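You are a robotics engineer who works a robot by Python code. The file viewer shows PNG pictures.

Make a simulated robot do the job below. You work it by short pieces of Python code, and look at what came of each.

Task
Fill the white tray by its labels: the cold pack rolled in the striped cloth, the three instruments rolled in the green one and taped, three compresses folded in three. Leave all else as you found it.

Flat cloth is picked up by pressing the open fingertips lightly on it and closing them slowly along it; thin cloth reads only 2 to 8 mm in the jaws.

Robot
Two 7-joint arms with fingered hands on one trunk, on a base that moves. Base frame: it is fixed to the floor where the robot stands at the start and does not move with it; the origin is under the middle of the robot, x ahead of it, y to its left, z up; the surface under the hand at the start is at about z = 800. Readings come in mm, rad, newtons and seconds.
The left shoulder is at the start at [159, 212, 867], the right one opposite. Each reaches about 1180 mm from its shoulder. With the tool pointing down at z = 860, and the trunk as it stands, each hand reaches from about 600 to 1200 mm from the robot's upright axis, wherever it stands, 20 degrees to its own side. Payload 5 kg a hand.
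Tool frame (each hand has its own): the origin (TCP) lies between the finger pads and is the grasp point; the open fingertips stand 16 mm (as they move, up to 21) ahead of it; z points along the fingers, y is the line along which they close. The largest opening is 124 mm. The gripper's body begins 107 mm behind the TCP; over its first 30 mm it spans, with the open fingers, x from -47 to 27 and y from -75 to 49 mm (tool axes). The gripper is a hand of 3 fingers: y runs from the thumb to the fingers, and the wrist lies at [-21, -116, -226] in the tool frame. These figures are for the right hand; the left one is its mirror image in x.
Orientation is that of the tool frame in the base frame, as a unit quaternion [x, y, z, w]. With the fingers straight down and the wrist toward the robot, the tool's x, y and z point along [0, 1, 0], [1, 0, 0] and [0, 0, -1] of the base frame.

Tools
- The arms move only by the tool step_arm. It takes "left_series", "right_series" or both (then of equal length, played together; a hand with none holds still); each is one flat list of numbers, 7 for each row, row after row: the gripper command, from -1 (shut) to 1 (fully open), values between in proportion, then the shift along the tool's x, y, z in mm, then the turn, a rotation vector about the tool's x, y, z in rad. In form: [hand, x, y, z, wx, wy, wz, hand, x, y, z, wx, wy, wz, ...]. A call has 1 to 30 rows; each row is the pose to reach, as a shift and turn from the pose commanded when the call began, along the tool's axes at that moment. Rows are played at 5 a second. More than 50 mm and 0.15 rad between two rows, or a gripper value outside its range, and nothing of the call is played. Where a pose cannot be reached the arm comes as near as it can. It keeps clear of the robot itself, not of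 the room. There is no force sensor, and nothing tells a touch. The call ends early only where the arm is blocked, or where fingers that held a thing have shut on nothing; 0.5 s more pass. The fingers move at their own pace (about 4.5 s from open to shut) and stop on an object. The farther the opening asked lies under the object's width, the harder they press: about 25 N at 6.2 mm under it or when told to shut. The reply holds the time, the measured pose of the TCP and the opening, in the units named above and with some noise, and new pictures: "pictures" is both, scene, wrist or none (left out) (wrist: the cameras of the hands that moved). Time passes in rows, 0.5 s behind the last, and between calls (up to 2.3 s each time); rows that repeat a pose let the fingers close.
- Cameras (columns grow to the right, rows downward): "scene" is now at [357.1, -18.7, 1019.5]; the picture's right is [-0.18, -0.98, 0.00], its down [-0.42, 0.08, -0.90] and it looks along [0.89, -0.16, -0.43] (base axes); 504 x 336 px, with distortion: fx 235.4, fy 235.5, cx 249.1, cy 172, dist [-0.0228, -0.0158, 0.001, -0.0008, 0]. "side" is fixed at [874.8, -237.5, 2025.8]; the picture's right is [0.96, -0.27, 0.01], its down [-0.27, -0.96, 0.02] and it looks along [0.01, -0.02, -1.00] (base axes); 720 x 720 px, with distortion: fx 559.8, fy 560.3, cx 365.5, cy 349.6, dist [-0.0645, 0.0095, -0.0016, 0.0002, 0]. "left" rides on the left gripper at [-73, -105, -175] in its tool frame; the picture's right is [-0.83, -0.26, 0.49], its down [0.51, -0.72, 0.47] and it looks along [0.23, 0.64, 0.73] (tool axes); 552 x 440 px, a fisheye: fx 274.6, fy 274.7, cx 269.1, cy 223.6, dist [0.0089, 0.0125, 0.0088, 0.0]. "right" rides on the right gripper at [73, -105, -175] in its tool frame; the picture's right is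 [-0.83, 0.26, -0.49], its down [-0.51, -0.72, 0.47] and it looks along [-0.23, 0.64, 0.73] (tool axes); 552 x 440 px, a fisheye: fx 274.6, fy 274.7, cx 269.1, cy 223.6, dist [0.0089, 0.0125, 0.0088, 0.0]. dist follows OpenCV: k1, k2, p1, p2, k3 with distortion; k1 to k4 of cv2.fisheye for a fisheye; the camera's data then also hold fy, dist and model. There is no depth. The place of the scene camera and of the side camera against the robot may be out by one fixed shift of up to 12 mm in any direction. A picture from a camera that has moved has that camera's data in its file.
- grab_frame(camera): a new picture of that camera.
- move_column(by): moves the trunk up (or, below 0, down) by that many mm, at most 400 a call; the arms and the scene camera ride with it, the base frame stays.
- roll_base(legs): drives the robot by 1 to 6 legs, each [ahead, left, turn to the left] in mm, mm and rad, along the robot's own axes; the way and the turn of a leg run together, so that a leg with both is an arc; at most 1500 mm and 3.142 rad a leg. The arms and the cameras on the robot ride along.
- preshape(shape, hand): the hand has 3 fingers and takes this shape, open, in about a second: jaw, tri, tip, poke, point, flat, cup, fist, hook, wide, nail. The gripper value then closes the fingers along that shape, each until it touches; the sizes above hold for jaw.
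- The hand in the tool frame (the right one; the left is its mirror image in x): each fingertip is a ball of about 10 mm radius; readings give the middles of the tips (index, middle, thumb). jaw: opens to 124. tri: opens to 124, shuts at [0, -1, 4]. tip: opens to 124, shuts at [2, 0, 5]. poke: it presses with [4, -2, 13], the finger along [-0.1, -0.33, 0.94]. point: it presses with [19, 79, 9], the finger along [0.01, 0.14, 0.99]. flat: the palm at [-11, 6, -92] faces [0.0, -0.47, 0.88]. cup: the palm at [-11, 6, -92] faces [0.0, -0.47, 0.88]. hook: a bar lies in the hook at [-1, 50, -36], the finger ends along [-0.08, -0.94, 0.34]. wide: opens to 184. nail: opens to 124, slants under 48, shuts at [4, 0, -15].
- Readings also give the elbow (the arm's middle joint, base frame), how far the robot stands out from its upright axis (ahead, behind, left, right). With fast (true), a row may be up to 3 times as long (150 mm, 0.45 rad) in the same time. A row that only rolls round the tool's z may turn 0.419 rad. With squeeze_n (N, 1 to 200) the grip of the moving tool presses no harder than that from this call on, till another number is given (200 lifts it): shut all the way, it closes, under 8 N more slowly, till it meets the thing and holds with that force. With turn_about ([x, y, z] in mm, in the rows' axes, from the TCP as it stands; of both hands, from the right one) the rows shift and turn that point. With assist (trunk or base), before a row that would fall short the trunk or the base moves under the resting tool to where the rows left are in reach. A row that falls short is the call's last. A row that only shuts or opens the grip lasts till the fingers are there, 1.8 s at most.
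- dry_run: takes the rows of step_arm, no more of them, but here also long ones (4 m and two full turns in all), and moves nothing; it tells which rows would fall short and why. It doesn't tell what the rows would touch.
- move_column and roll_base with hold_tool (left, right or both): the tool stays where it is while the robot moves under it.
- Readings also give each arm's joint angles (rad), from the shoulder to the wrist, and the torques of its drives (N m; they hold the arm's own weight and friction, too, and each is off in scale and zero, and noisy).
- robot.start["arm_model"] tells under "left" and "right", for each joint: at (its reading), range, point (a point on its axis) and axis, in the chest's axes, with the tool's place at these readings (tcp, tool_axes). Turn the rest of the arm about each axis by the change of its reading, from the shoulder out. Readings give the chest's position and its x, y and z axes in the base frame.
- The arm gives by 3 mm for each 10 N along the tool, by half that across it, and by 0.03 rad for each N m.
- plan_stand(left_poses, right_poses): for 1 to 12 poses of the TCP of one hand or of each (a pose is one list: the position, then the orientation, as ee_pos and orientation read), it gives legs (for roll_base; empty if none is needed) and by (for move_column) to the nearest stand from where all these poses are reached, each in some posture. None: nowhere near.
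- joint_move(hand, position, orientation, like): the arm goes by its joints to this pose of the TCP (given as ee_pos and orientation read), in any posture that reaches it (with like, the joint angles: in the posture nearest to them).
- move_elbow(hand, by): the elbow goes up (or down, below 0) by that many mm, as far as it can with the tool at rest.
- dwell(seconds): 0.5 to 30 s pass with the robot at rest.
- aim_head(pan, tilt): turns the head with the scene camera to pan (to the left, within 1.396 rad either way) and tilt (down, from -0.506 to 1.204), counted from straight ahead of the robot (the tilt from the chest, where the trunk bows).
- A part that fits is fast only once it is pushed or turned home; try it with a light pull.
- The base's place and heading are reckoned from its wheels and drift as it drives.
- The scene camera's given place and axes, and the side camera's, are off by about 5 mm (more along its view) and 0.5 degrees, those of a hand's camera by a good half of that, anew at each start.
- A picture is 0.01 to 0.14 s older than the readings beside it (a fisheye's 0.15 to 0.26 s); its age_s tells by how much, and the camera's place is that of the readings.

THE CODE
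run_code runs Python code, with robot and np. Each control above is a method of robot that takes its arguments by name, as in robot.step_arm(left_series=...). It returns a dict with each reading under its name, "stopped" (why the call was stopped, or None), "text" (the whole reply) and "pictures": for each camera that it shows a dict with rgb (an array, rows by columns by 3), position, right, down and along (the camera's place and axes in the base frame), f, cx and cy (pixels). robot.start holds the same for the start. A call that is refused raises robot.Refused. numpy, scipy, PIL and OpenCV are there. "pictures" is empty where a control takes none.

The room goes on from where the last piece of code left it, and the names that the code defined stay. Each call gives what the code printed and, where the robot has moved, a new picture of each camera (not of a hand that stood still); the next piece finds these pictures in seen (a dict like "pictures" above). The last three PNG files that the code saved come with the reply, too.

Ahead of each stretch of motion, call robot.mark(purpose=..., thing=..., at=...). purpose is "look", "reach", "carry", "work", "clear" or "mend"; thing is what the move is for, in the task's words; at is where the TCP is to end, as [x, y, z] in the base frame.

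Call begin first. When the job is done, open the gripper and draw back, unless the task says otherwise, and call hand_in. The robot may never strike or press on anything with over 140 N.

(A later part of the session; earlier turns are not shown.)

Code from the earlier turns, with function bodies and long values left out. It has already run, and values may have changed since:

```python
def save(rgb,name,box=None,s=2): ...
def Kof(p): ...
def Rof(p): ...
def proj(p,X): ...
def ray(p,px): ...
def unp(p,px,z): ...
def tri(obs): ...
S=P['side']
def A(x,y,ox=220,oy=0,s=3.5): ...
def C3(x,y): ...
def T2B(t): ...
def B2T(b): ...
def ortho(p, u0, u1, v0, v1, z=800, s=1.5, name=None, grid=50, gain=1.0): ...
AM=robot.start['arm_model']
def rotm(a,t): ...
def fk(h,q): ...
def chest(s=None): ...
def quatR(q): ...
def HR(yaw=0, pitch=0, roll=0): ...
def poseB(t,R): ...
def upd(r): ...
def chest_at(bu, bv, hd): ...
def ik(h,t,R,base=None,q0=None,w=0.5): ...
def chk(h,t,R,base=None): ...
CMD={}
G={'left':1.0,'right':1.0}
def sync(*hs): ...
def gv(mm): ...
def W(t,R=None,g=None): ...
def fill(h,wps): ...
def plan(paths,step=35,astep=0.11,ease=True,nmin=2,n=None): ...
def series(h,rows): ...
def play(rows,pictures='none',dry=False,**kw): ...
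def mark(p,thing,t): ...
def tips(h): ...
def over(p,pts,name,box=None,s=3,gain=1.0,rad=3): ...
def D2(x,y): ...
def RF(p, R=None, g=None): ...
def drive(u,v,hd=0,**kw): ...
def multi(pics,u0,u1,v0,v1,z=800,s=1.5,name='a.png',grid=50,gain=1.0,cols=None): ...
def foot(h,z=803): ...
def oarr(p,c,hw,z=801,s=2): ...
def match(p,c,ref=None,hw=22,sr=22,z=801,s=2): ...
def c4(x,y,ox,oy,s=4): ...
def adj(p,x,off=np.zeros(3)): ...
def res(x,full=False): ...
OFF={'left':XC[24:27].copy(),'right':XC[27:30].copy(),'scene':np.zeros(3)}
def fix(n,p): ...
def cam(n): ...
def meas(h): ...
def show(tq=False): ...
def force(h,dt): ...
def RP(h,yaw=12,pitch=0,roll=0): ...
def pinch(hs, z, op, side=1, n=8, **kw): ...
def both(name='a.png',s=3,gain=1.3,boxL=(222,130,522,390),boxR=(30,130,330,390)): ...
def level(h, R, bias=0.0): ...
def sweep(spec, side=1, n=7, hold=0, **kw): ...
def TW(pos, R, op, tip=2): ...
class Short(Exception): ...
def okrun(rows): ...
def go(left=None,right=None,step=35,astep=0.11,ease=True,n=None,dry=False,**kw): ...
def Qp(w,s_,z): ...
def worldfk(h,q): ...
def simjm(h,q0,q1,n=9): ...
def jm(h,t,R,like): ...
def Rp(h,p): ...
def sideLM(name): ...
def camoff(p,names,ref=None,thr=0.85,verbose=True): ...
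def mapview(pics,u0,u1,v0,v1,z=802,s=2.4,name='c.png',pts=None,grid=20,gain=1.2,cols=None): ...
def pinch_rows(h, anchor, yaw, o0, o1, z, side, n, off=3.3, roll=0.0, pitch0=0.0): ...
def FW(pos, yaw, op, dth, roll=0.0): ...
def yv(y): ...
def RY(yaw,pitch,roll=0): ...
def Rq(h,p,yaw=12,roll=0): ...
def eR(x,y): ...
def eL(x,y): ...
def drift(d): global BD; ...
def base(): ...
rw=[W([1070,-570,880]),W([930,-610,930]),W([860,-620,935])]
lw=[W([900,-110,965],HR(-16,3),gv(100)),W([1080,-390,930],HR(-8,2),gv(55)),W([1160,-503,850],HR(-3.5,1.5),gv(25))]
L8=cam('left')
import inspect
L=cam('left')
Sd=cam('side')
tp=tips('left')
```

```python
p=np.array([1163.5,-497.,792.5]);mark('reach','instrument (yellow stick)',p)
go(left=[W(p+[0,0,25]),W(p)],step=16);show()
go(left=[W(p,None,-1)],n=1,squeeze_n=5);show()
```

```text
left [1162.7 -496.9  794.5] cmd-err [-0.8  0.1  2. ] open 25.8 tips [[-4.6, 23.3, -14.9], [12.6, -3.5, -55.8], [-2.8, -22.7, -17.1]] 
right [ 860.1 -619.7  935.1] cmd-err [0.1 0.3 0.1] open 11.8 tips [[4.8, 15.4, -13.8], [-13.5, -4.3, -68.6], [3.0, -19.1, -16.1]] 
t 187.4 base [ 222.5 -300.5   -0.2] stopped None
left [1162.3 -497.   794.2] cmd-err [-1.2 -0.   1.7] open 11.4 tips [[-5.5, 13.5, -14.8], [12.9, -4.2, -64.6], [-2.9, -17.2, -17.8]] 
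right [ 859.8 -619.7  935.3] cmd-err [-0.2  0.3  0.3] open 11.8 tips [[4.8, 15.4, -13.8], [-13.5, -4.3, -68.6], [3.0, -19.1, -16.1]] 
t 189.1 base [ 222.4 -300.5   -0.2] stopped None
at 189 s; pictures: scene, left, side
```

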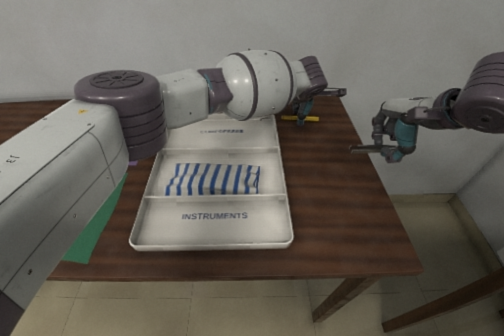

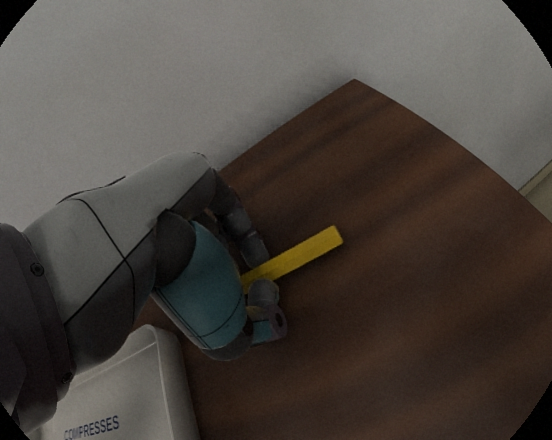

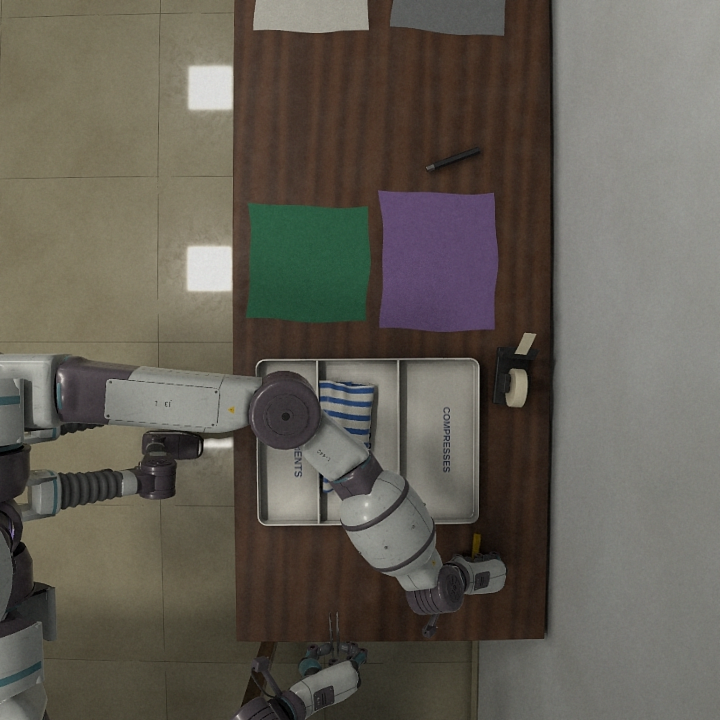

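```python
print(np.round(AM['left']['range'],2))
for b in [(10,166,0),(60,166,0),(120,166,0)]:
    print(b)
    try:
        chk('left',(1112,392,793),HR(-70.3,1.5),b)
        chk('left',(760,166,797),HR(0,1.5),b)
        chk('right',(760,166,810),HR(0,1.5),b)
        chk('left',(620,251,811),RP('left',12,45),b)
        chk('right',(620,81,811),RP('right',12,45),b)
        chk('right',(740,166,820),HR(0,-50),b)
        chk('right',(900,166,820),HR(0,-50),b)
        chk('right',(720,166,820),HR(0,45),b)
    except Exception as e: print(e)
```

```text
[[-1.1  3. ]
 [-0.4  2.6]
 [-2.6  2.6]
 [ 0.   2.5]
 [-2.9  2.9]
 [-2.   2. ]
 [-3.   3. ]]
(10, 166, 0)
left (1112, 392, 793) (10, 166, 0) err 41 14 [1.91, 0.19, -1.16, 0.16, 1.84, -1.04, -1.46] elb [ 559.5  437.9 1094.2]
left (760, 166, 797) (10, 166, 0) err 0 0 [1.89, 0.56, -1.63, 1.88, 0.65, -1.34, 1.46] elb [ 501.9  604.7 1077.7]
right (760, 166, 810) (10, 166, 0) err 0 0 [1.82, 0.58, -1.52, 1.9, 0.64, -1.39, 1.39] elb [ 495.4 -274.2 1054.5]
left (620, 251, 811) (10, 166, 0) err 0 0 [1.28, 0.9, -1.49, 2.36, -0.64, -1.33, 1.43] elb [309.7 730.7 936. ]
right (620, 81, 811) (10, 166, 0) err 0 0 [1.14, 0.89, -1.35, 2.37, -0.65, -1.28, 1.36] elb [ 283.3 -395.3  910.9]
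right (740, 166, 820) (10, 166, 0) err 0 0 [2.03, 0.37, -1.7, 1.29, 1.71, -1.53, 0.91] elb [ 549.6 -182.4 1131.5]
right (900, 166, 820) (10, 166, 0) err 4 2 [1.97, -0.12, -1.36, 0.16, 1.38, -1.65, 0.29] elb [ 558.1   50.7 1114.2]
right (720, 166, 820) (10, 166, 0) err 0 0 [1.21, 0.58, -1.26, 2.12, -0.58, -1.38, 1.39] elb [ 358.5 -279.7  854.6]
(60, 166, 0)
left (1112, 392, 793) (60, 166, 0) err 20 7 [1.9, 0.2, -0.98, 0.16, 1.67, -1.18, -1.45] elb [ 608.8  443.7 1094.3]
left (760, 166, 797) (60, 166, 0) err 0 0 [1.9, 0.59, -1.67, 2.01, 0.63, -1.39, 1.54] elb [ 546.6  616.1 1082.3]
right (760, 166, 810) (60, 166, 0) err 0 0 [1.84, 0.61, -1.57, 2.02, 0.62, -1.45, 1.48] elb [ 540.4 -286.5 1062. ]
left (620, 251, 811) (60, 166, 0) err 0 0 [1.16, 0.91, -1.47, 2.45, -0.72, -1.37, 1.38] elb [327.8 734.8 916.1]
right (620, 81, 811) (60, 166, 0) err 0 0 [1.04, 0.91, -1.34, 2.45, -0.73, -1.32, 1.33] elb [ 302.8 -399.6  896.9]
right (740, 166, 820) (60, 166, 0) err 0 0 [2.03, 0.44, -1.7, 1.47, 1.7, -1.51, 1.02] elb [ 589.2 -213.3 1132.1]
right (900, 166, 820) (60, 166, 0) err 0 0 [2.01, 0.14, -1.66, 0.73, 1.7, -1.61, 0.59] elb [ 617.8  -72.5 1120.1]
right (720, 166, 820) (60, 166, 0) err 0 0 [1.09, 0.58, -1.21, 2.21, -0.66, -1.41, 1.31] elb [ 368.5 -278.3  824.3]
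(120, 166, 0)
left (1112, 392, 793) (120, 166, 0) err 0 0 [1.82, 0.31, -0.95, 0.42, 1.63, -1.29, -1.31] elb [ 650.7  498.  1061.3]
left (760, 166, 797) (120, 166, 0) err 0 0 [1.92, 0.61, -1.73, 2.15, 0.6, -1.46, 1.66] elb [ 603.9  623.4 1089.6]
right (760, 166, 810) (120, 166, 0) err 0 0 [1.87, 0.63, -1.65, 2.16, 0.6, -1.51, 1.6] elb [ 598.4 -294.8 1073.6]
left (620, 251, 811) (120, 166, 0) err 9 2 [1.01, 0.91, -1.48, 2.49, -0.91, -1.41, 1.36] elb [347.6 733.4 889.8]
right (620, 81, 811) (120, 166, 0) err 10 2 [1.07, 0.92, -1.55, 2.49, -0.92, -1.45, 1.39] elb [ 364.  -402.   900.6]
right (740, 166, 820) (120, 166, 0) err 0 0 [2.02, 0.5, -1.7, 1.66, 1.68, -1.49, 1.15] elb [ 636.9 -242.5 1130.8]
right (900, 166, 820) (120, 166, 0) err 0 0 [2.02, 0.28, -1.69, 1.07, 1.72, -1.56, 0.79] elb [ 669.4 -142.7 1128.7]
right (720, 166, 820) (120, 166, 0) err 0 0 [0.93, 0.56, -1.16, 2.31, -0.77, -1.42, 1.23] elb [ 373.  -272.3  790.8]
at 189 s; pictures: none, as the robot has not moved
```

```python
p,R=CMD['left'];mark('carry','instruments (yellow stick, tweezers)',[760,166,797])
rows=[(p+[0,0,8*i],R,-1) for i in range(1,5)]
C0=CMD['left'];CMD['left']=(rows[-1][0],R)
rest=plan({'left':[W(p+[-10,10,90]),W([1060,-400,950]),RF([650,60,955],HR(0,1.5))]},step=42,ease=True)['left'];CMD['left']=C0
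rows={'left':rows+rest};print(okrun(rows),len(rows['left']))
r=play(rows);show()
```

```text
(True, 'every row is in reach') 17
left [ 872.  -242.6  955.4] cmd-err [-0.7  0.1  0.4] open 10.6 tips [[-5.6, 13.9, -14.5], [12.7, -3.0, -68.3], [-2.7, -16.1, -16.9]] 
right [ 860.3 -619.9  935. ] cmd-err [0.3 0.1 0. ] open 10.3 tips [[5.6, 13.9, -13.7], [-13.8, -2.7, -68.7], [1.6, -19.4, -16.3]] 
t 193.3 base [ 222.5 -300.5   -0.2] stopped None
at 193 s; pictures: scene, left, side
```

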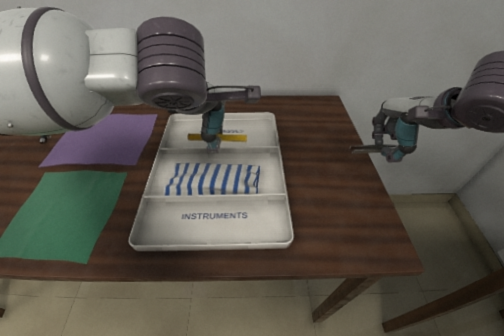

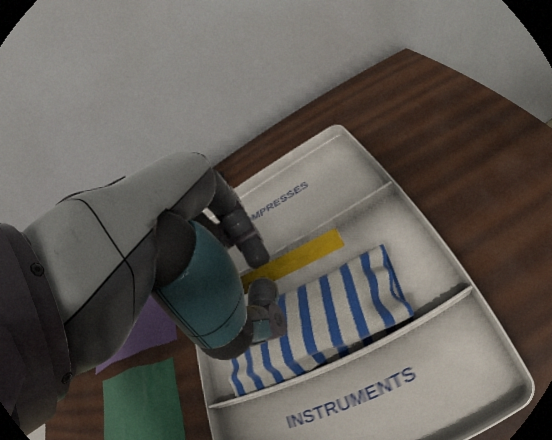

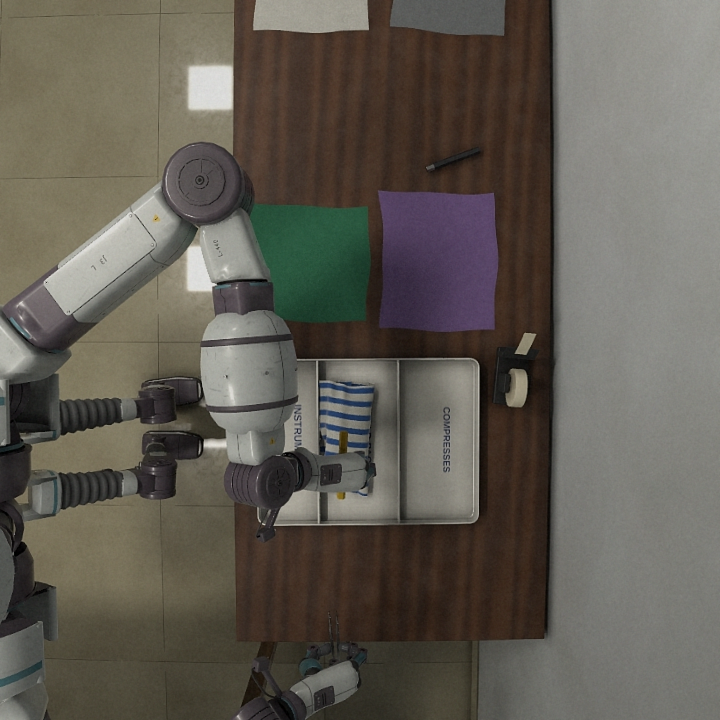

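```python
r=drive(140,175);show()
Sc=cam('scene');L=cam('left');R=cam('right')
for nm,p in(('scene',Sc),('left',L),('right',R)):
    print(nm,camoff(p,['g0','g1','g2','g3','p0','p1','p2','p3','t_cmp','t_cmp2','t_in','t_in2']))
print(OFF)
```

```text
left [786.4 232.8 955.9] cmd-err [0. 0. 0.] open 10.3 tips [[-5.6, 13.9, -14.5], [12.7, -3.0, -68.3], [-2.7, -16.1, -16.9]] 
right [ 775.2 -144.3  935.7] cmd-err [0. 0. 0.] open 10.3 tips [[5.9, 14.5, -14.8], [-13.8, -2.7, -68.7], [3.5, -19.6, -15.8]] 
t 197.8 base [136.5 175.1   0.1] stopped None
[('p0', [-6.599999904632568, -6.800000190734863]), ('p1', [-0.8999999761581421, -12.100000381469727]), ('p2', [-3.5, -6.199999809265137]), ('p3', [-5.699999809265137, -6.400000095367432])]
scene [2.7 7.  1.5]
[('g2', [-5.599999904632568, -4.400000095367432]), ('g3', [-6.300000190734863, -4.900000095367432]), ('p1', [-5.900000095367432, -4.300000190734863]), ('p2', [-4.199999809265137, -4.300000190734863]), ('p3', [-5.599999904632568, -4.599999904632568])]
left [ 6.1  4.3 -0.8]
[('g2', [-4.400000095367432, -3.0999999046325684]), ('g3', [-2.200000047683716, -2.4000000953674316]), ('p0', [-5.699999809265137, -9.699999809265137]), ('p1', [-11.699999809265137, -11.600000381469727]), ('p2', [-6.900000095367432, -4.699999809265137]), ('p3', [-5.0, -2.799999952316284]), ('t_in', [-3.4000000953674316, -1.600000023841858])]
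right [1.9 2.4 3.5]
{'left': array([ 0.9, -7.7,  1.6]), 'right': array([-1.3, -0.4, -0.6]), 'scene': array([-1. , -8.3,  0. ])}
at 198 s; pictures: scene, right, left, side
```

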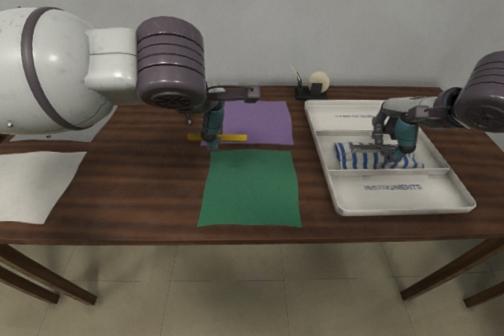

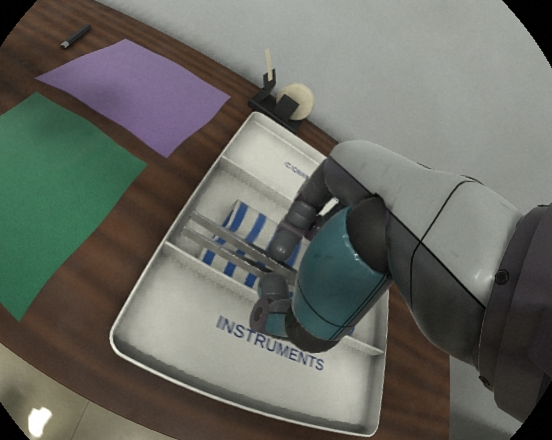

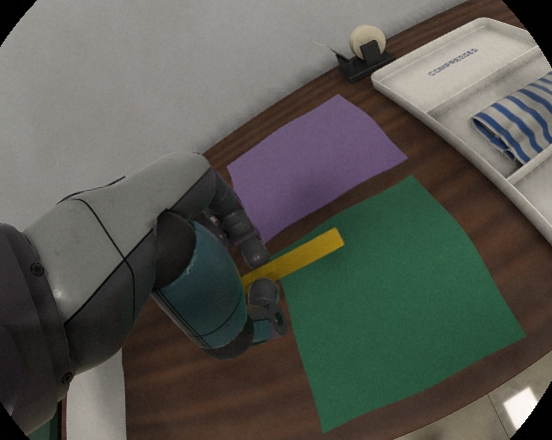

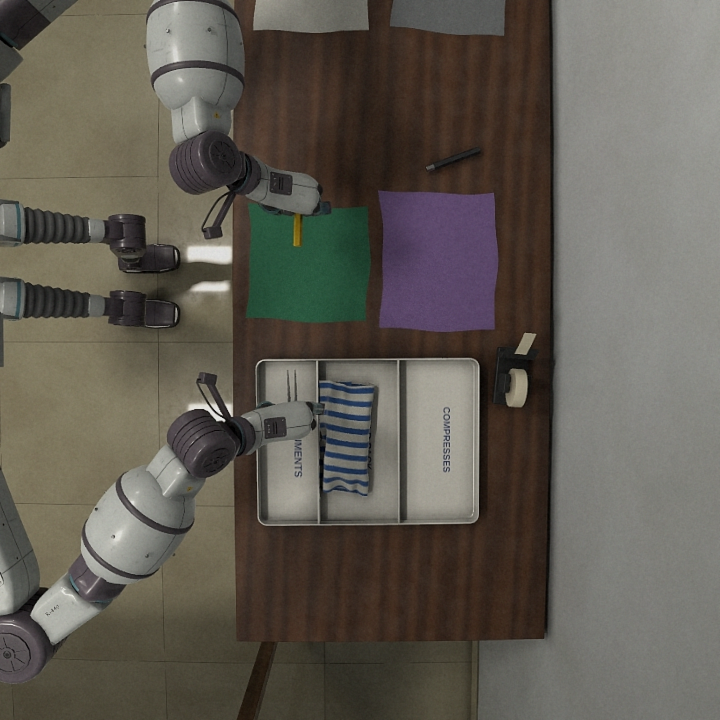

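```python
drift((4.5,4.3))
Sc=cam('scene');L=cam('left');R=cam('right');Sd=cam('side')
mapview([fix('side',S),L],610,960,10,330,z=802,s=2.2,name='c.png',gain=1.5)
save(np.clip(R['rgb']*1.4,0,255).astype(np.uint8),'a.png',(150,150,370,350),5)
save(np.clip(Sc['rgb']*1.4,0,255).astype(np.uint8),'b.png',(170,50,440,190),5)
```

```text
at 198 s; pictures: c.png, a.png, b.png
```

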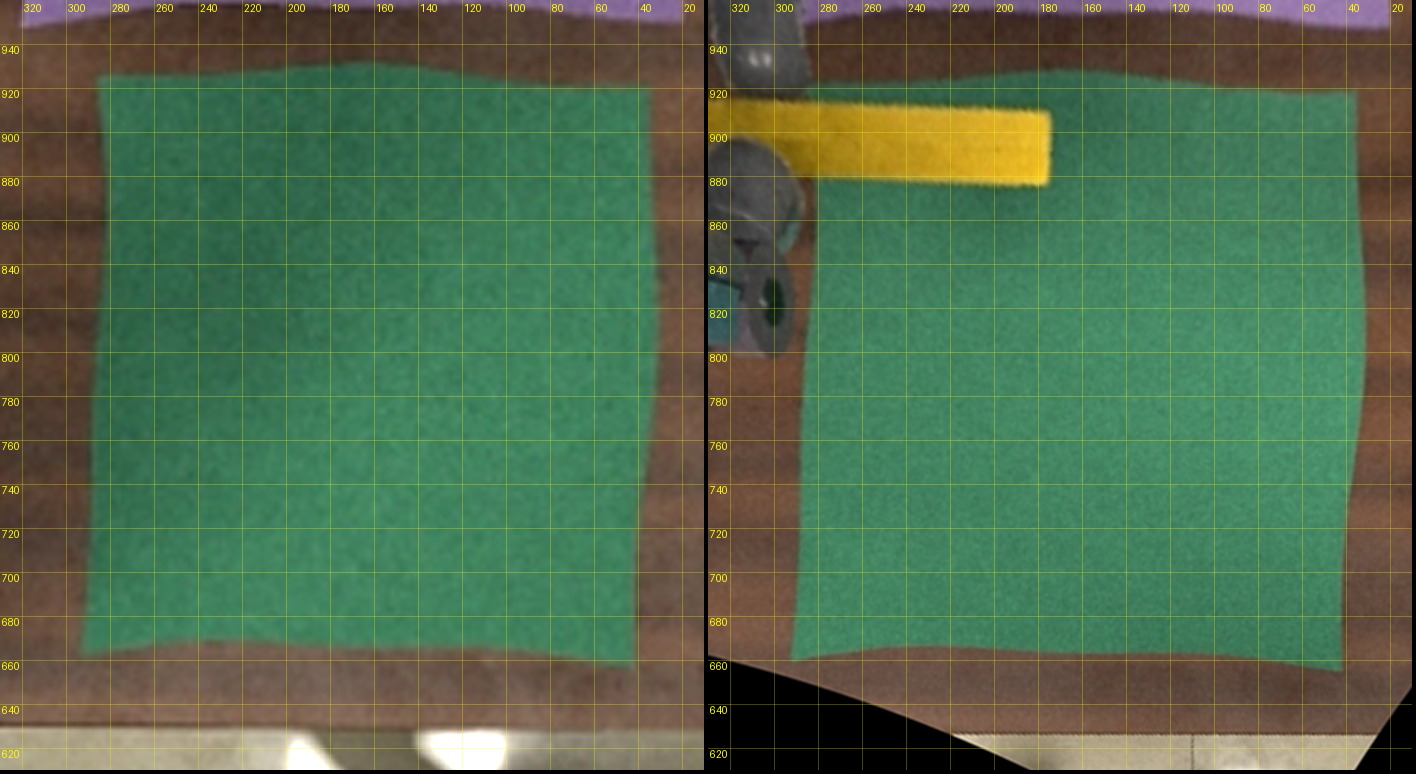

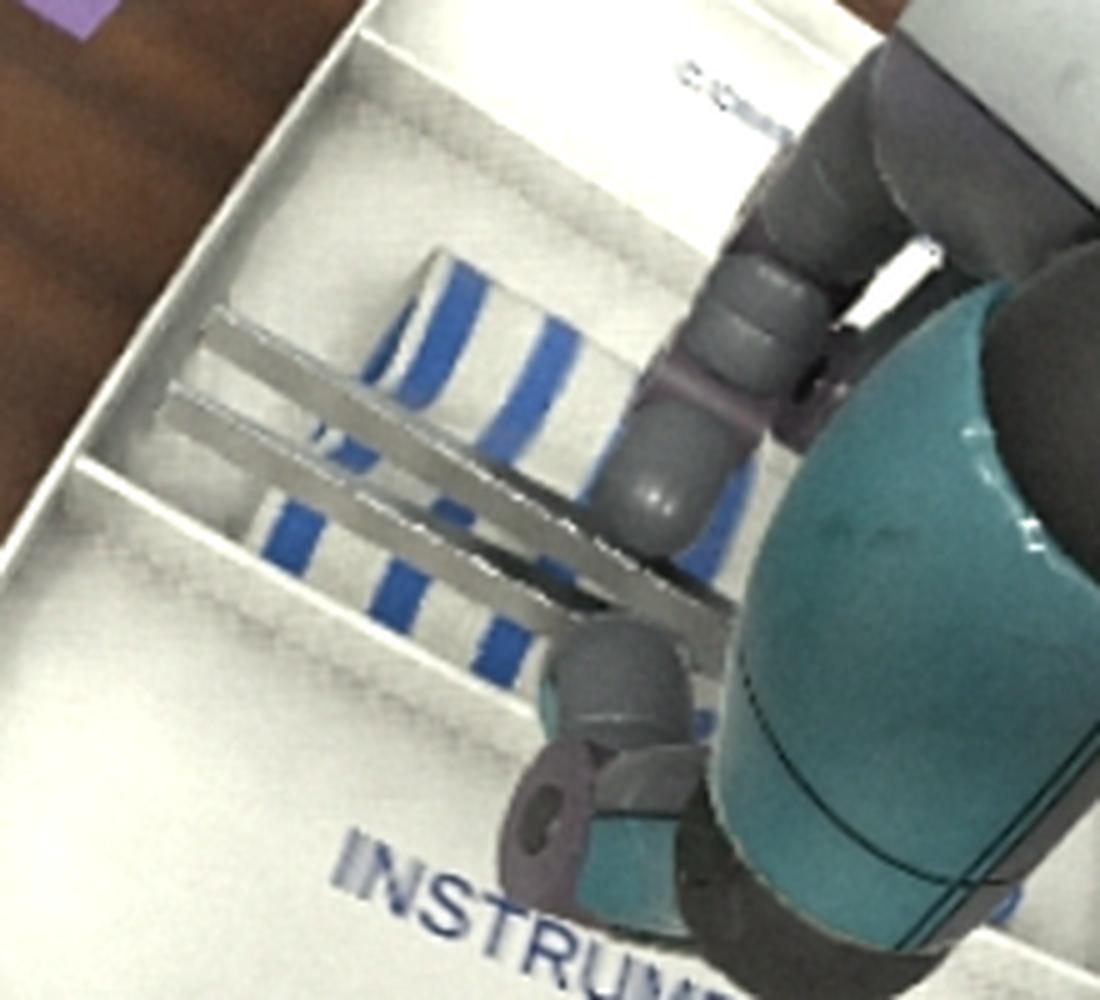

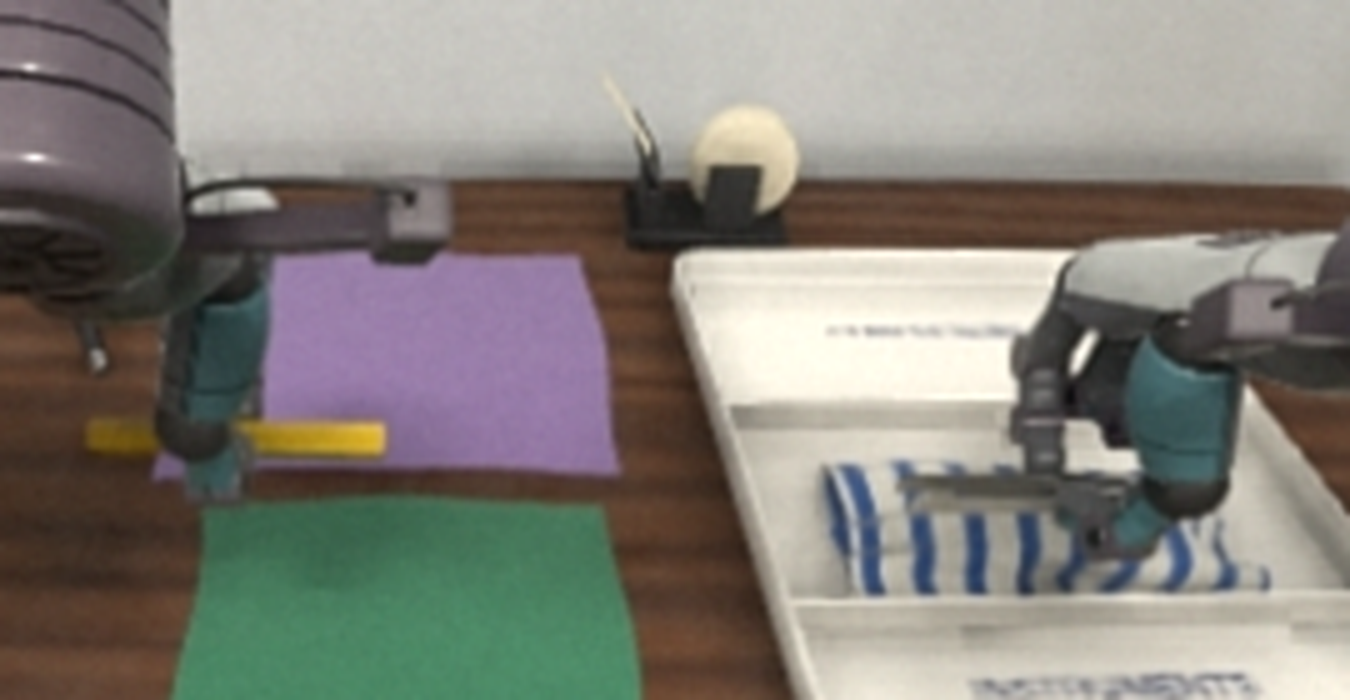

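```python
print(meas('left')[0],meas('right')[0])
mapview([L,Sc,Sd],740,840,150,320,z=969,s=2.6,name='c.png',gain=1.4,pts=[meas('left')[0]])
mapview([R,Sc,Sd],730,830,-230,-50,z=948,s=2.6,name='b.png',gain=1.4,pts=[meas('right')[0]])
```

```text
[790.9 237.1 955.9] [ 779.7 -140.   935.7]
at 198 s; pictures: c.png, b.png
```

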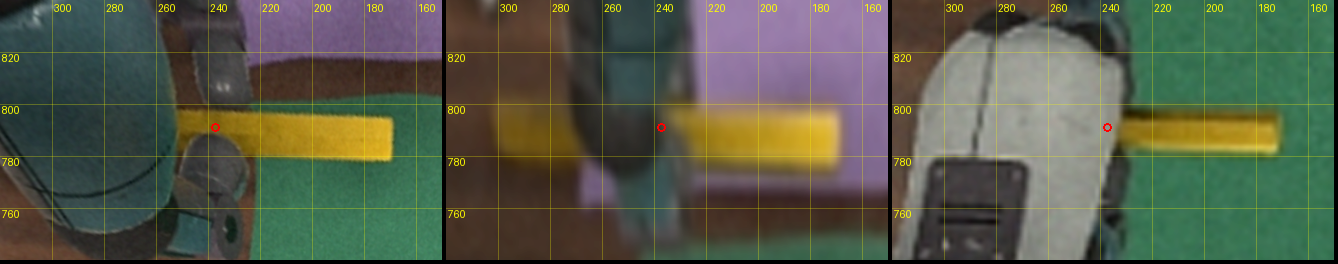

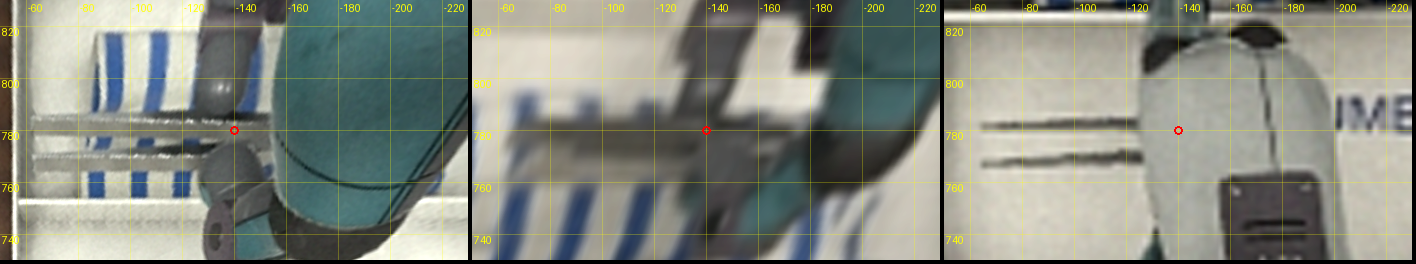

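```python
p=np.array([738,166.5,798.]);Rl=HR(1.5,1.5);mark('carry','instrument (yellow stick) onto the green cloth',p)
go(left=[W(p+[8,8,70],Rl),W(p+[0,0,20]),W(p)],step=30);show()
go(left=[W(p,None,gv(27))],n=3);show()
q=np.array([1111.5,392,860.]);Rp=HR(-70.3,1.5);mark('reach','instrument (penlight)',[1111.5,392,793])
wp=[W(p+[0,0,30]),W([800,200,880],HR(-12,1.5)),W([1040,350,895],HR(-58,1.5)),W(q,Rp,gv(28))]
go(left=wp,step=42,dry=True)
```

```text
left [738.7 165.5 796.8] cmd-err [ 0.7 -1.  -1.2] open 10.3 tips [[-5.6, 13.9, -14.5], [12.7, -3.0, -68.3], [-2.7, -16.1, -16.9]] 
right [ 780.4 -141.   935.1] cmd-err [ 0.7 -1.  -0.6] open 10.3 tips [[5.9, 14.5, -14.8], [-13.8, -2.7, -68.7], [3.5, -19.6, -15.8]] 
t 199.8 base [141.1 179.1   0.1] stopped None
left [738.6 165.3 797.3] cmd-err [ 0.6 -1.2 -0.7] open 26.6 tips [[-3.5, 23.4, -14.2], [12.5, -4.4, -56.3], [-2.4, -24.0, -17.8]] 
right [ 780.4 -141.1  935.1] cmd-err [ 0.7 -1.  -0.6] open 10.3 tips [[5.9, 14.5, -14.8], [-13.8, -2.7, -68.7], [3.5, -19.6, -15.8]] 
t 201.8 base [141.1 179.1   0.1] stopped None
dry 14 every row is in reach
at 202 s; pictures: scene, left, side
```

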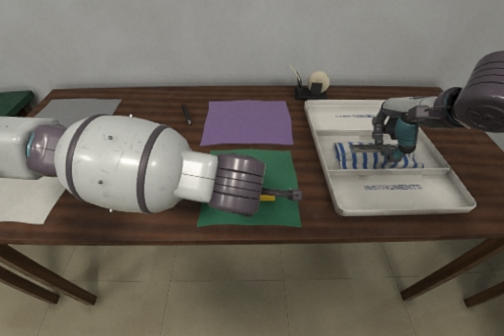

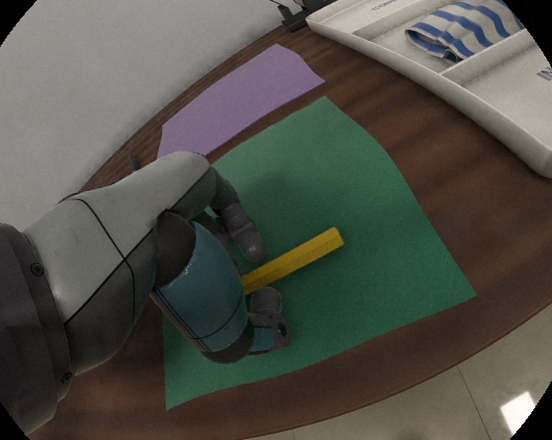

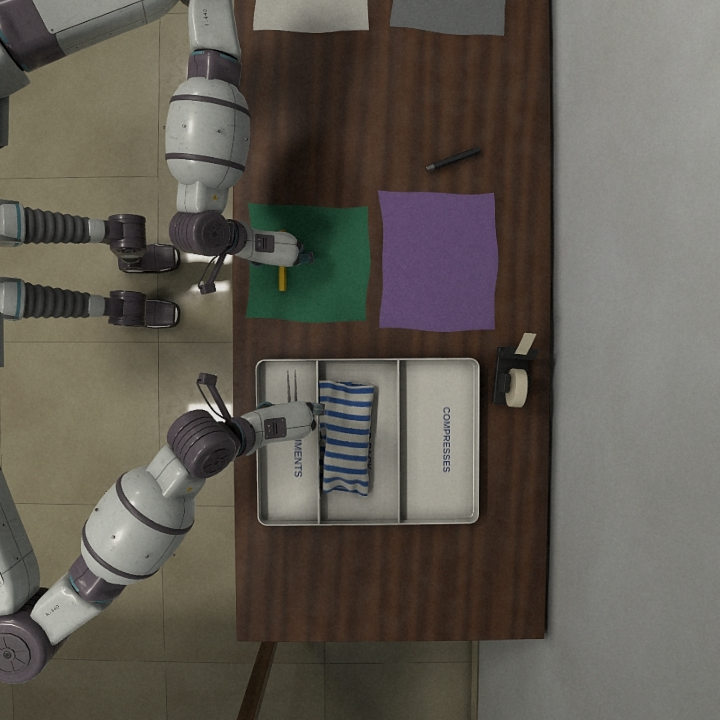

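```python
wp=[W(p+[0,0,30]),W([800,200,880],HR(-12,1.5)),W([1040,350,885],HR(-58,1.5)),W([1111.5,392,845],Rp,gv(28))]
go(left=wp,step=42);show()
L=cam('left');tp=tips('left');print(tp)
mapview([L,fix('side',S)],1030,1200,330,460,z=806,s=3.5,name='c.png',pts=[tp[0],tp[2]],gain=1.8)
print(camoff(L,['g0','g1','g2','g3','p0','p1','p2','p3']))
```

```text
left [1111.1  391.7  844.9] cmd-err [-0.4 -0.3 -0.1] open 27.7 tips [[-3.5, 23.4, -14.2], [12.5, -4.4, -56.3], [-2.5, -24.8, -17.2]] 
right [ 780.  -140.7  935.6] cmd-err [ 0.3 -0.6 -0.1] open 10.6 tips [[5.9, 14.5, -14.8], [-13.8, -2.7, -68.7], [3.4, -18.7, -16.6]] 
t 205.2 base [141.  179.1   0.1] stopped None
[[1115.7  368.9  859.8]
 [1121.   401.7  901. ]
 [1100.2  414.6  861.4]]
[('g1', [-2.200000047683716, 1.7000000476837158]), ('p0', [-2.299999952316284, 0.20000000298023224]), ('p2', [-6.0, 11.0]), ('p3', [-0.10000000149011612, 12.199999809265137])]
[3.  1.7 4.1]
at 205 s; pictures: scene, left, side, c.png
```

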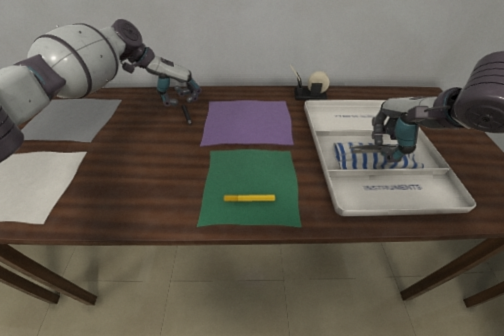

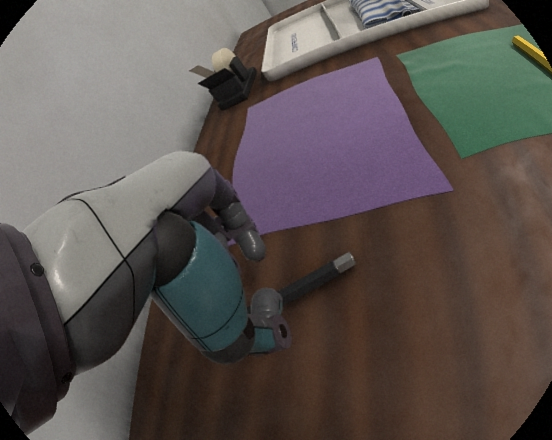

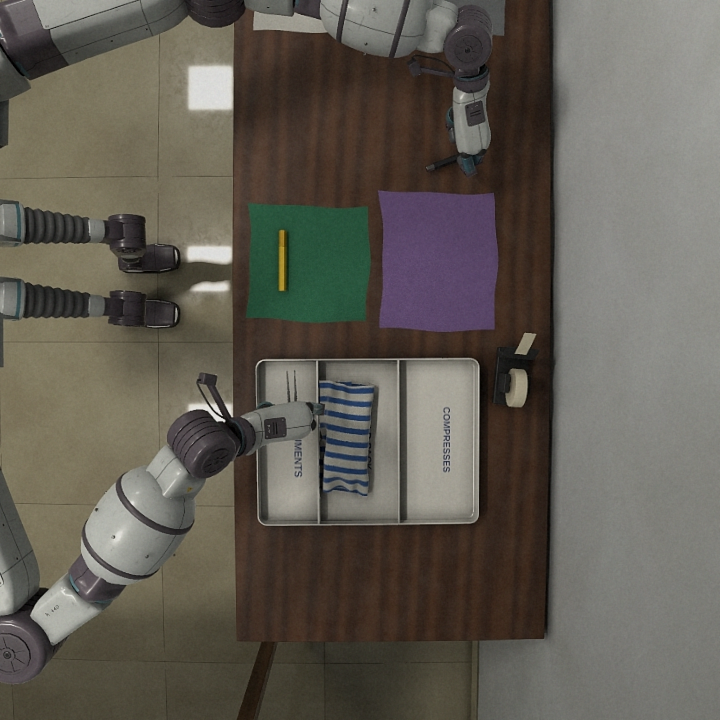

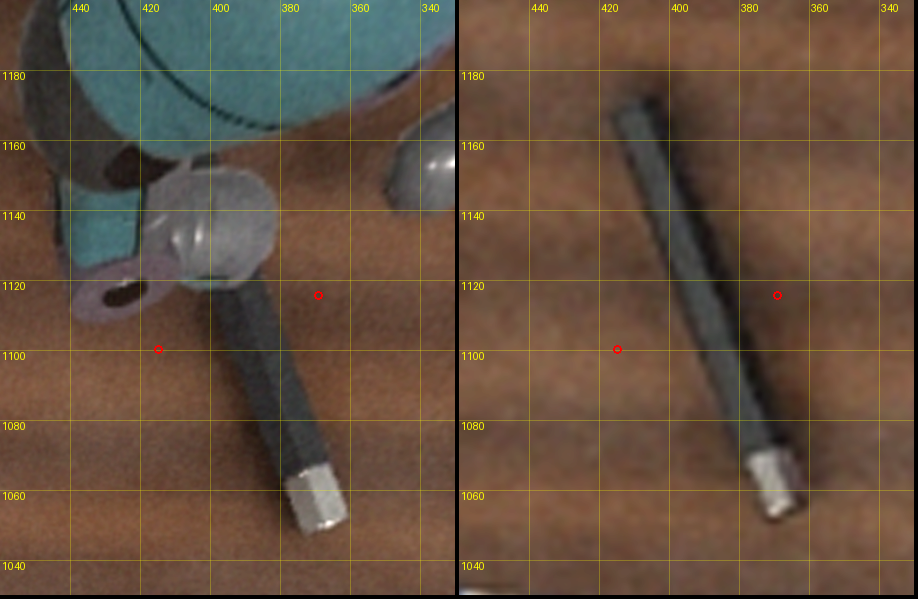

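```python
p=np.array([1112.5,389.7,792.5])
go(left=[W(p+[0,0,22]),W(p)],step=16);show()
go(left=[W(p,None,-1)],n=1,squeeze_n=5);show()
Sd=cam('side');mapview([Sd,cam('scene')],640,820,20,310,z=808,s=2.4,name='c.png',gain=1.4)
```

```text
left [1112.6  388.9  793.4] cmd-err [ 0.1 -0.8  0.9] open 27.7 tips [[-3.5, 23.4, -14.2], [12.5, -4.4, -56.3], [-2.5, -24.8, -17.2]] 
right [ 780.3 -141.   935.2] cmd-err [ 0.6 -1.  -0.5] open 10.6 tips [[5.9, 14.5, -14.8], [-13.8, -2.7, -68.7], [3.4, -18.7, -16.6]] 
t 206.6 base [141.1 179.1   0.1] stopped None
left [1112.5  388.6  793.1] cmd-err [-0.  -1.1  0.6] open 9.9 tips [[-6.1, 12.9, -14.3], [13.4, -5.6, -62.4], [-2.9, -18.5, -16.5]] 
right [ 780.1 -141.2  935.2] cmd-err [ 0.4 -1.1 -0.5] open 10.6 tips [[5.9, 14.5, -14.8], [-13.8, -2.7, -68.7], [3.4, -18.7, -16.6]] 
t 208.3 base [141.1 179.1   0.1] stopped None
at 208 s; pictures: scene, left, side, c.png
```

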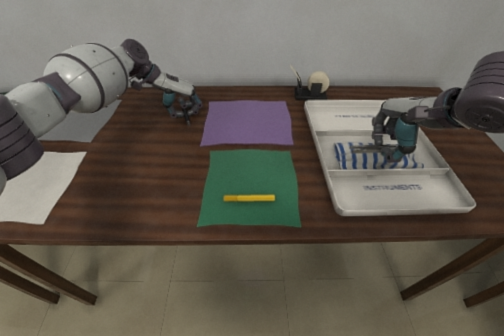

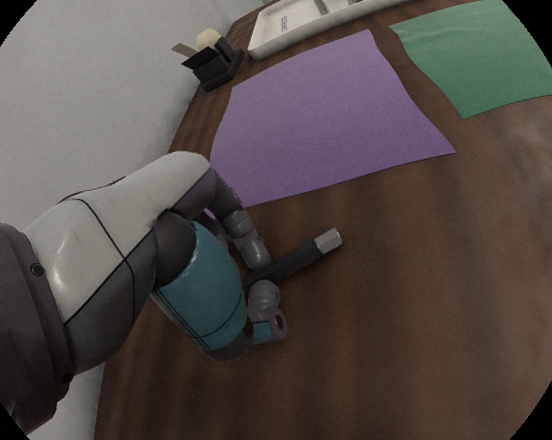

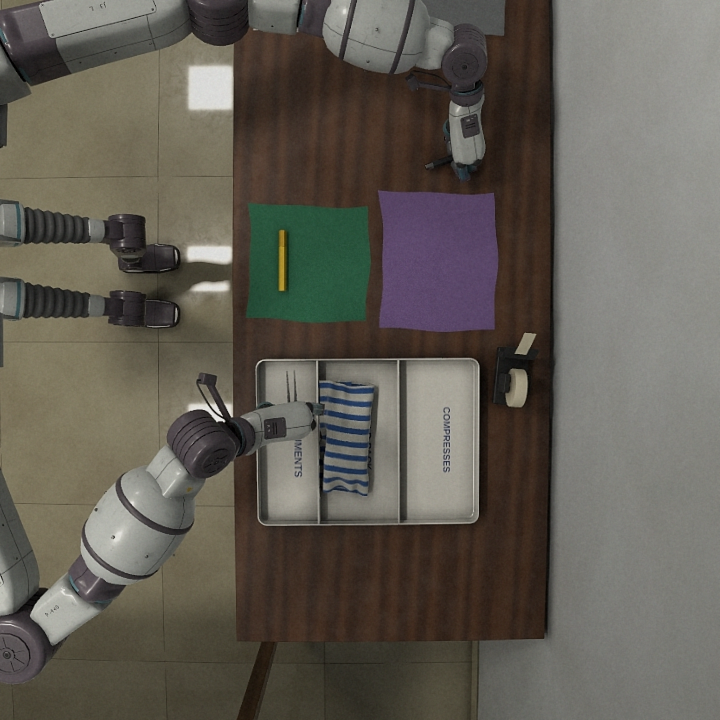

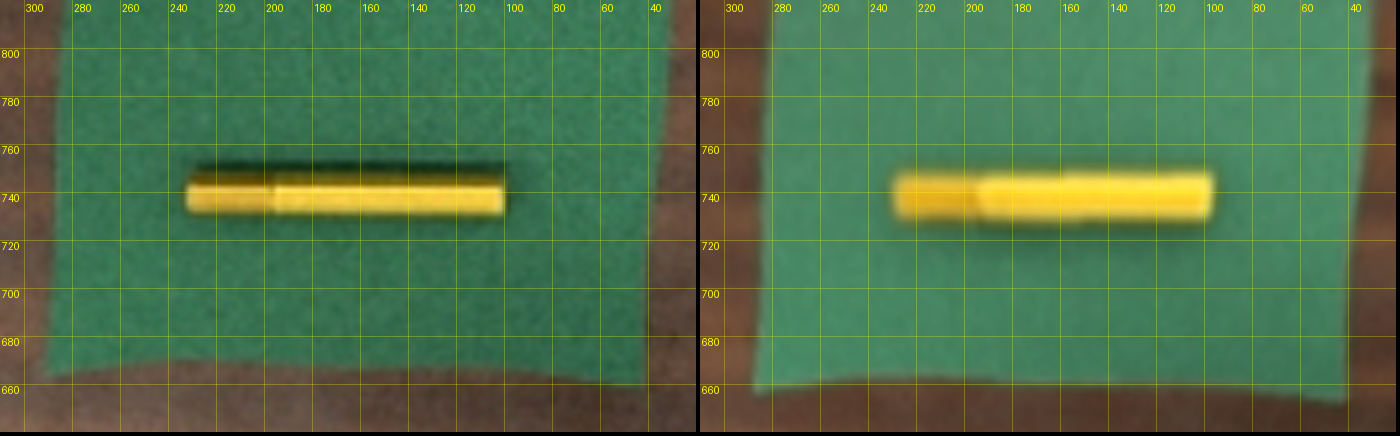

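```python
def liftgo(h,wps,nl=3,step=40,**kw):
    p,R=CMD[h];rows=[(p+[0,0,8*i],R,G[h]) for i in range(1,nl+1)]
    C0=CMD[h];CMD[h]=(rows[-1][0],R);rest=plan({h:wps},step=step,ease=True)[h];CMD[h]=C0
    rows={h:rows+rest};ok,t=okrun(rows)
    if not ok: raise Short(t)
    return play(rows,**kw)
q=np.array([753.,167,805.5]);Rq=HR(1,-15);mark('carry','instrument (penlight) onto the green cloth',q)
liftgo('left',[W([1095,380,860]),W([850,220,880],HR(-12,-8)),W(q+[3,2,28],Rq)]);show()
L=cam('left');p,R=meas('left')
mapview([L],690,810,80,250,z=p[2]+12.8,s=3.5,name='c.png',gain=1.6,pts=[p])
mapview([L],690,810,80,250,z=808.5,s=3.5,name='b.png',gain=1.6,pts=[p])
```

```text
left [756.  168.1 833.7] cmd-err [-0.  -0.9  0.2] open 5.7 tips [[-5.6, 12.4, -13.6], [12.4, -2.5, -68.3], [-3.4, -15.5, -16.3]] 
right [ 780.5 -140.9  935.1] cmd-err [ 0.7 -0.8 -0.6] open 10.6 tips [[5.9, 14.5, -14.8], [-13.8, -2.7, -68.7], [3.4, -18.7, -16.6]] 
t 212.4 base [141.1 179.1   0.1] stopped None
at 212 s; pictures: scene, left, side, c.png, b.png
```

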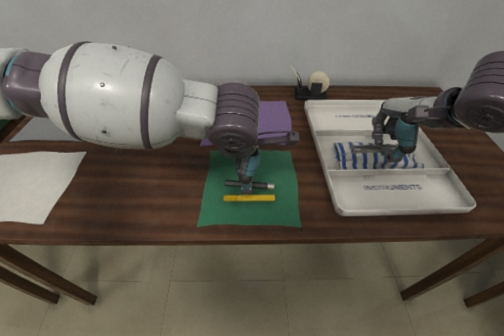

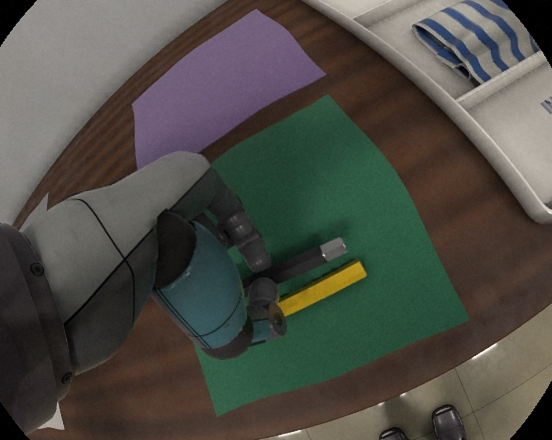

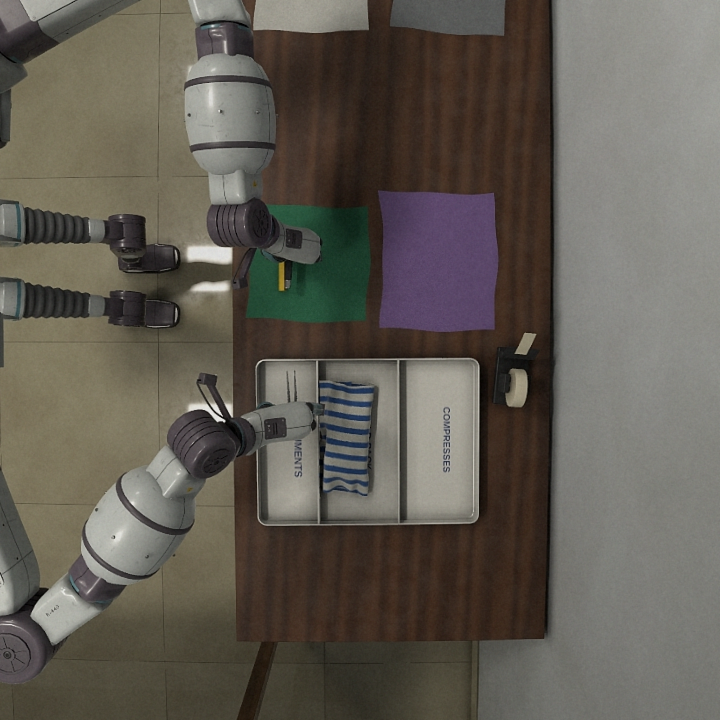

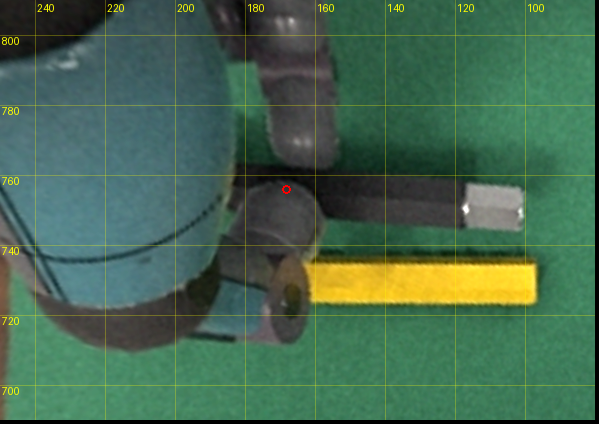

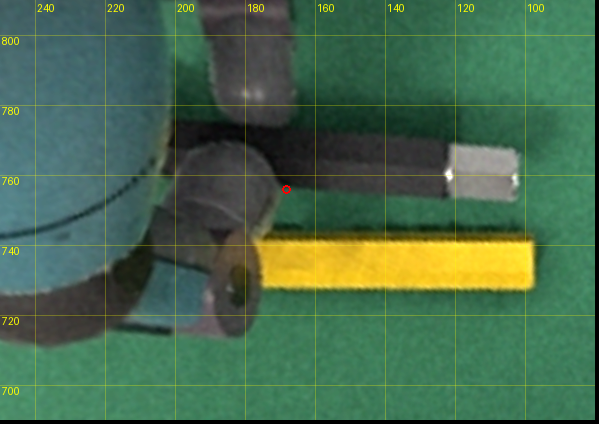

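```python
q=np.array([752.,168,805.5]);Rq=HR(4,-15)
go(left=[W(q,Rq)],step=14);show()
try: go(left=[W(q,None,gv(26))],n=3)
except Short as e: print(e)
show()
L=cam('left');mapview([L],690,810,80,250,z=808.5,s=3.5,name='b.png',gain=1.6)
```

```text
left [752.7 167.3 805.5] cmd-err [ 0.7 -0.7  0. ] open 6.1 tips [[-5.6, 12.4, -13.6], [12.4, -2.5, -68.3], [-3.4, -15.5, -16.3]] 
right [ 780.4 -141.1  935.1] cmd-err [ 0.7 -1.  -0.6] open 10.6 tips [[5.9, 14.5, -14.8], [-13.8, -2.7, -68.7], [3.4, -18.7, -16.6]] 
t 213.5 base [141.1 179.1   0.1] stopped None
left [752.5 167.3 805.1] cmd-err [ 0.5 -0.7 -0.4] open 25.1 tips [[-5.3, 22.7, -13.7], [12.2, -4.1, -57.0], [-2.8, -22.0, -15.8]] 
right [ 780.4 -141.1  935.1] cmd-err [ 0.7 -1.  -0.6] open 10.6 tips [[5.9, 14.5, -14.8], [-13.8, -2.7, -68.7], [3.4, -18.7, -16.6]] 
t 215.1 base [141.1 179.1   0.1] stopped None
at 215 s; pictures: scene, left, side, b.png
```

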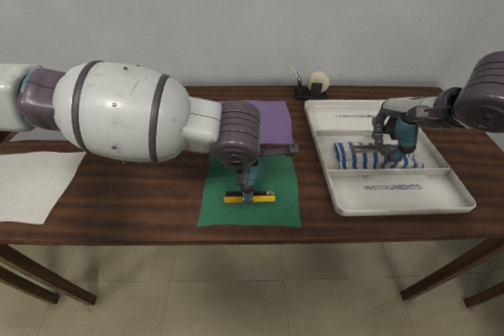

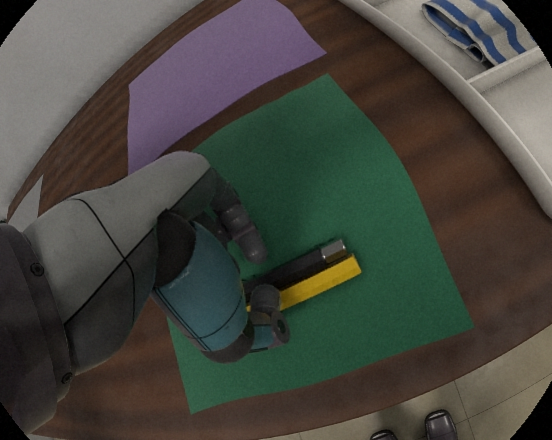

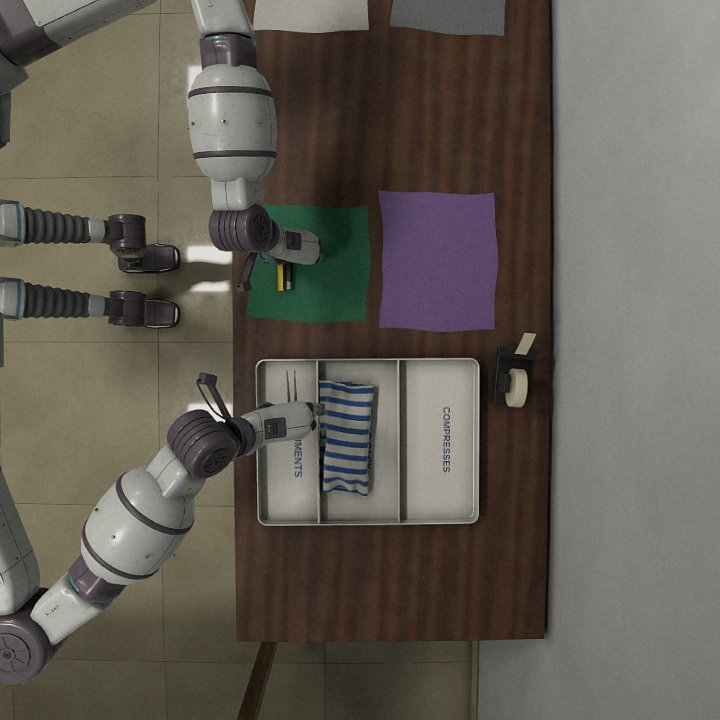

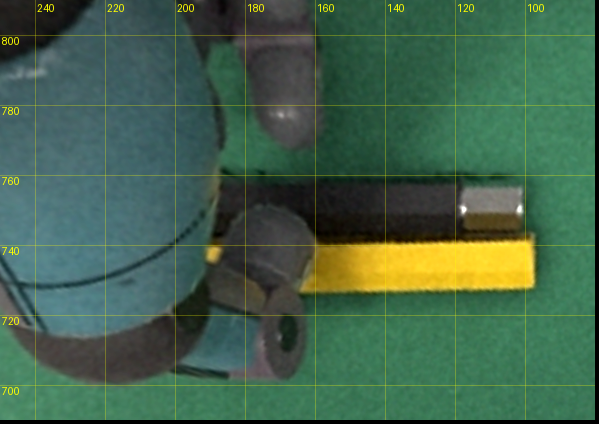

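```python
p,R=CMD['left'];q=np.array([745.5,160,811.5]);mark('carry','instrument (tweezers) onto the green cloth',q)
pr=CMD['right'][0]
go(left=[W(p+[3,0,32]),W([765,300,890],HR(-8,0)),W([770,400,915],HR(-12,0))],right=[W(pr+[-2,15,0]),W([765,0,910]),W(q+[0,0,28],HR(-0.7,1.5))],step=36);show()
R=cam('right');p,_=meas('right')
mapview([R,cam('side')],690,810,80,260,z=p[2]+11,s=3.5,name='c.png',gain=1.6,pts=[p])
mapview([R,cam('scene')],690,810,80,260,z=812,s=3.5,name='b.png',gain=1.6,pts=[p])
ortho(fix('side',S),750,1150,-700,-420,z=805,s=2,name='a.png',grid=20,gain=1.5)
```

```text
left [770.8 399.  914.6] cmd-err [ 0.8 -1.  -0.4] open 25.1 tips [[-5.3, 22.7, -13.7], [12.2, -4.1, -57.0], [-3.1, -23.7, -16.5]] 
right [746.4 159.4 838.1] cmd-err [ 0.9 -0.6 -1.4] open 10.6 tips [[5.9, 14.5, -14.8], [-13.8, -2.7, -68.7], [3.4, -18.7, -16.6]] 
t 218.0 base [141.1 179.1   0.1] stopped None
at 218 s; pictures: scene, right, left, side, c.png, b.png, a.png
```

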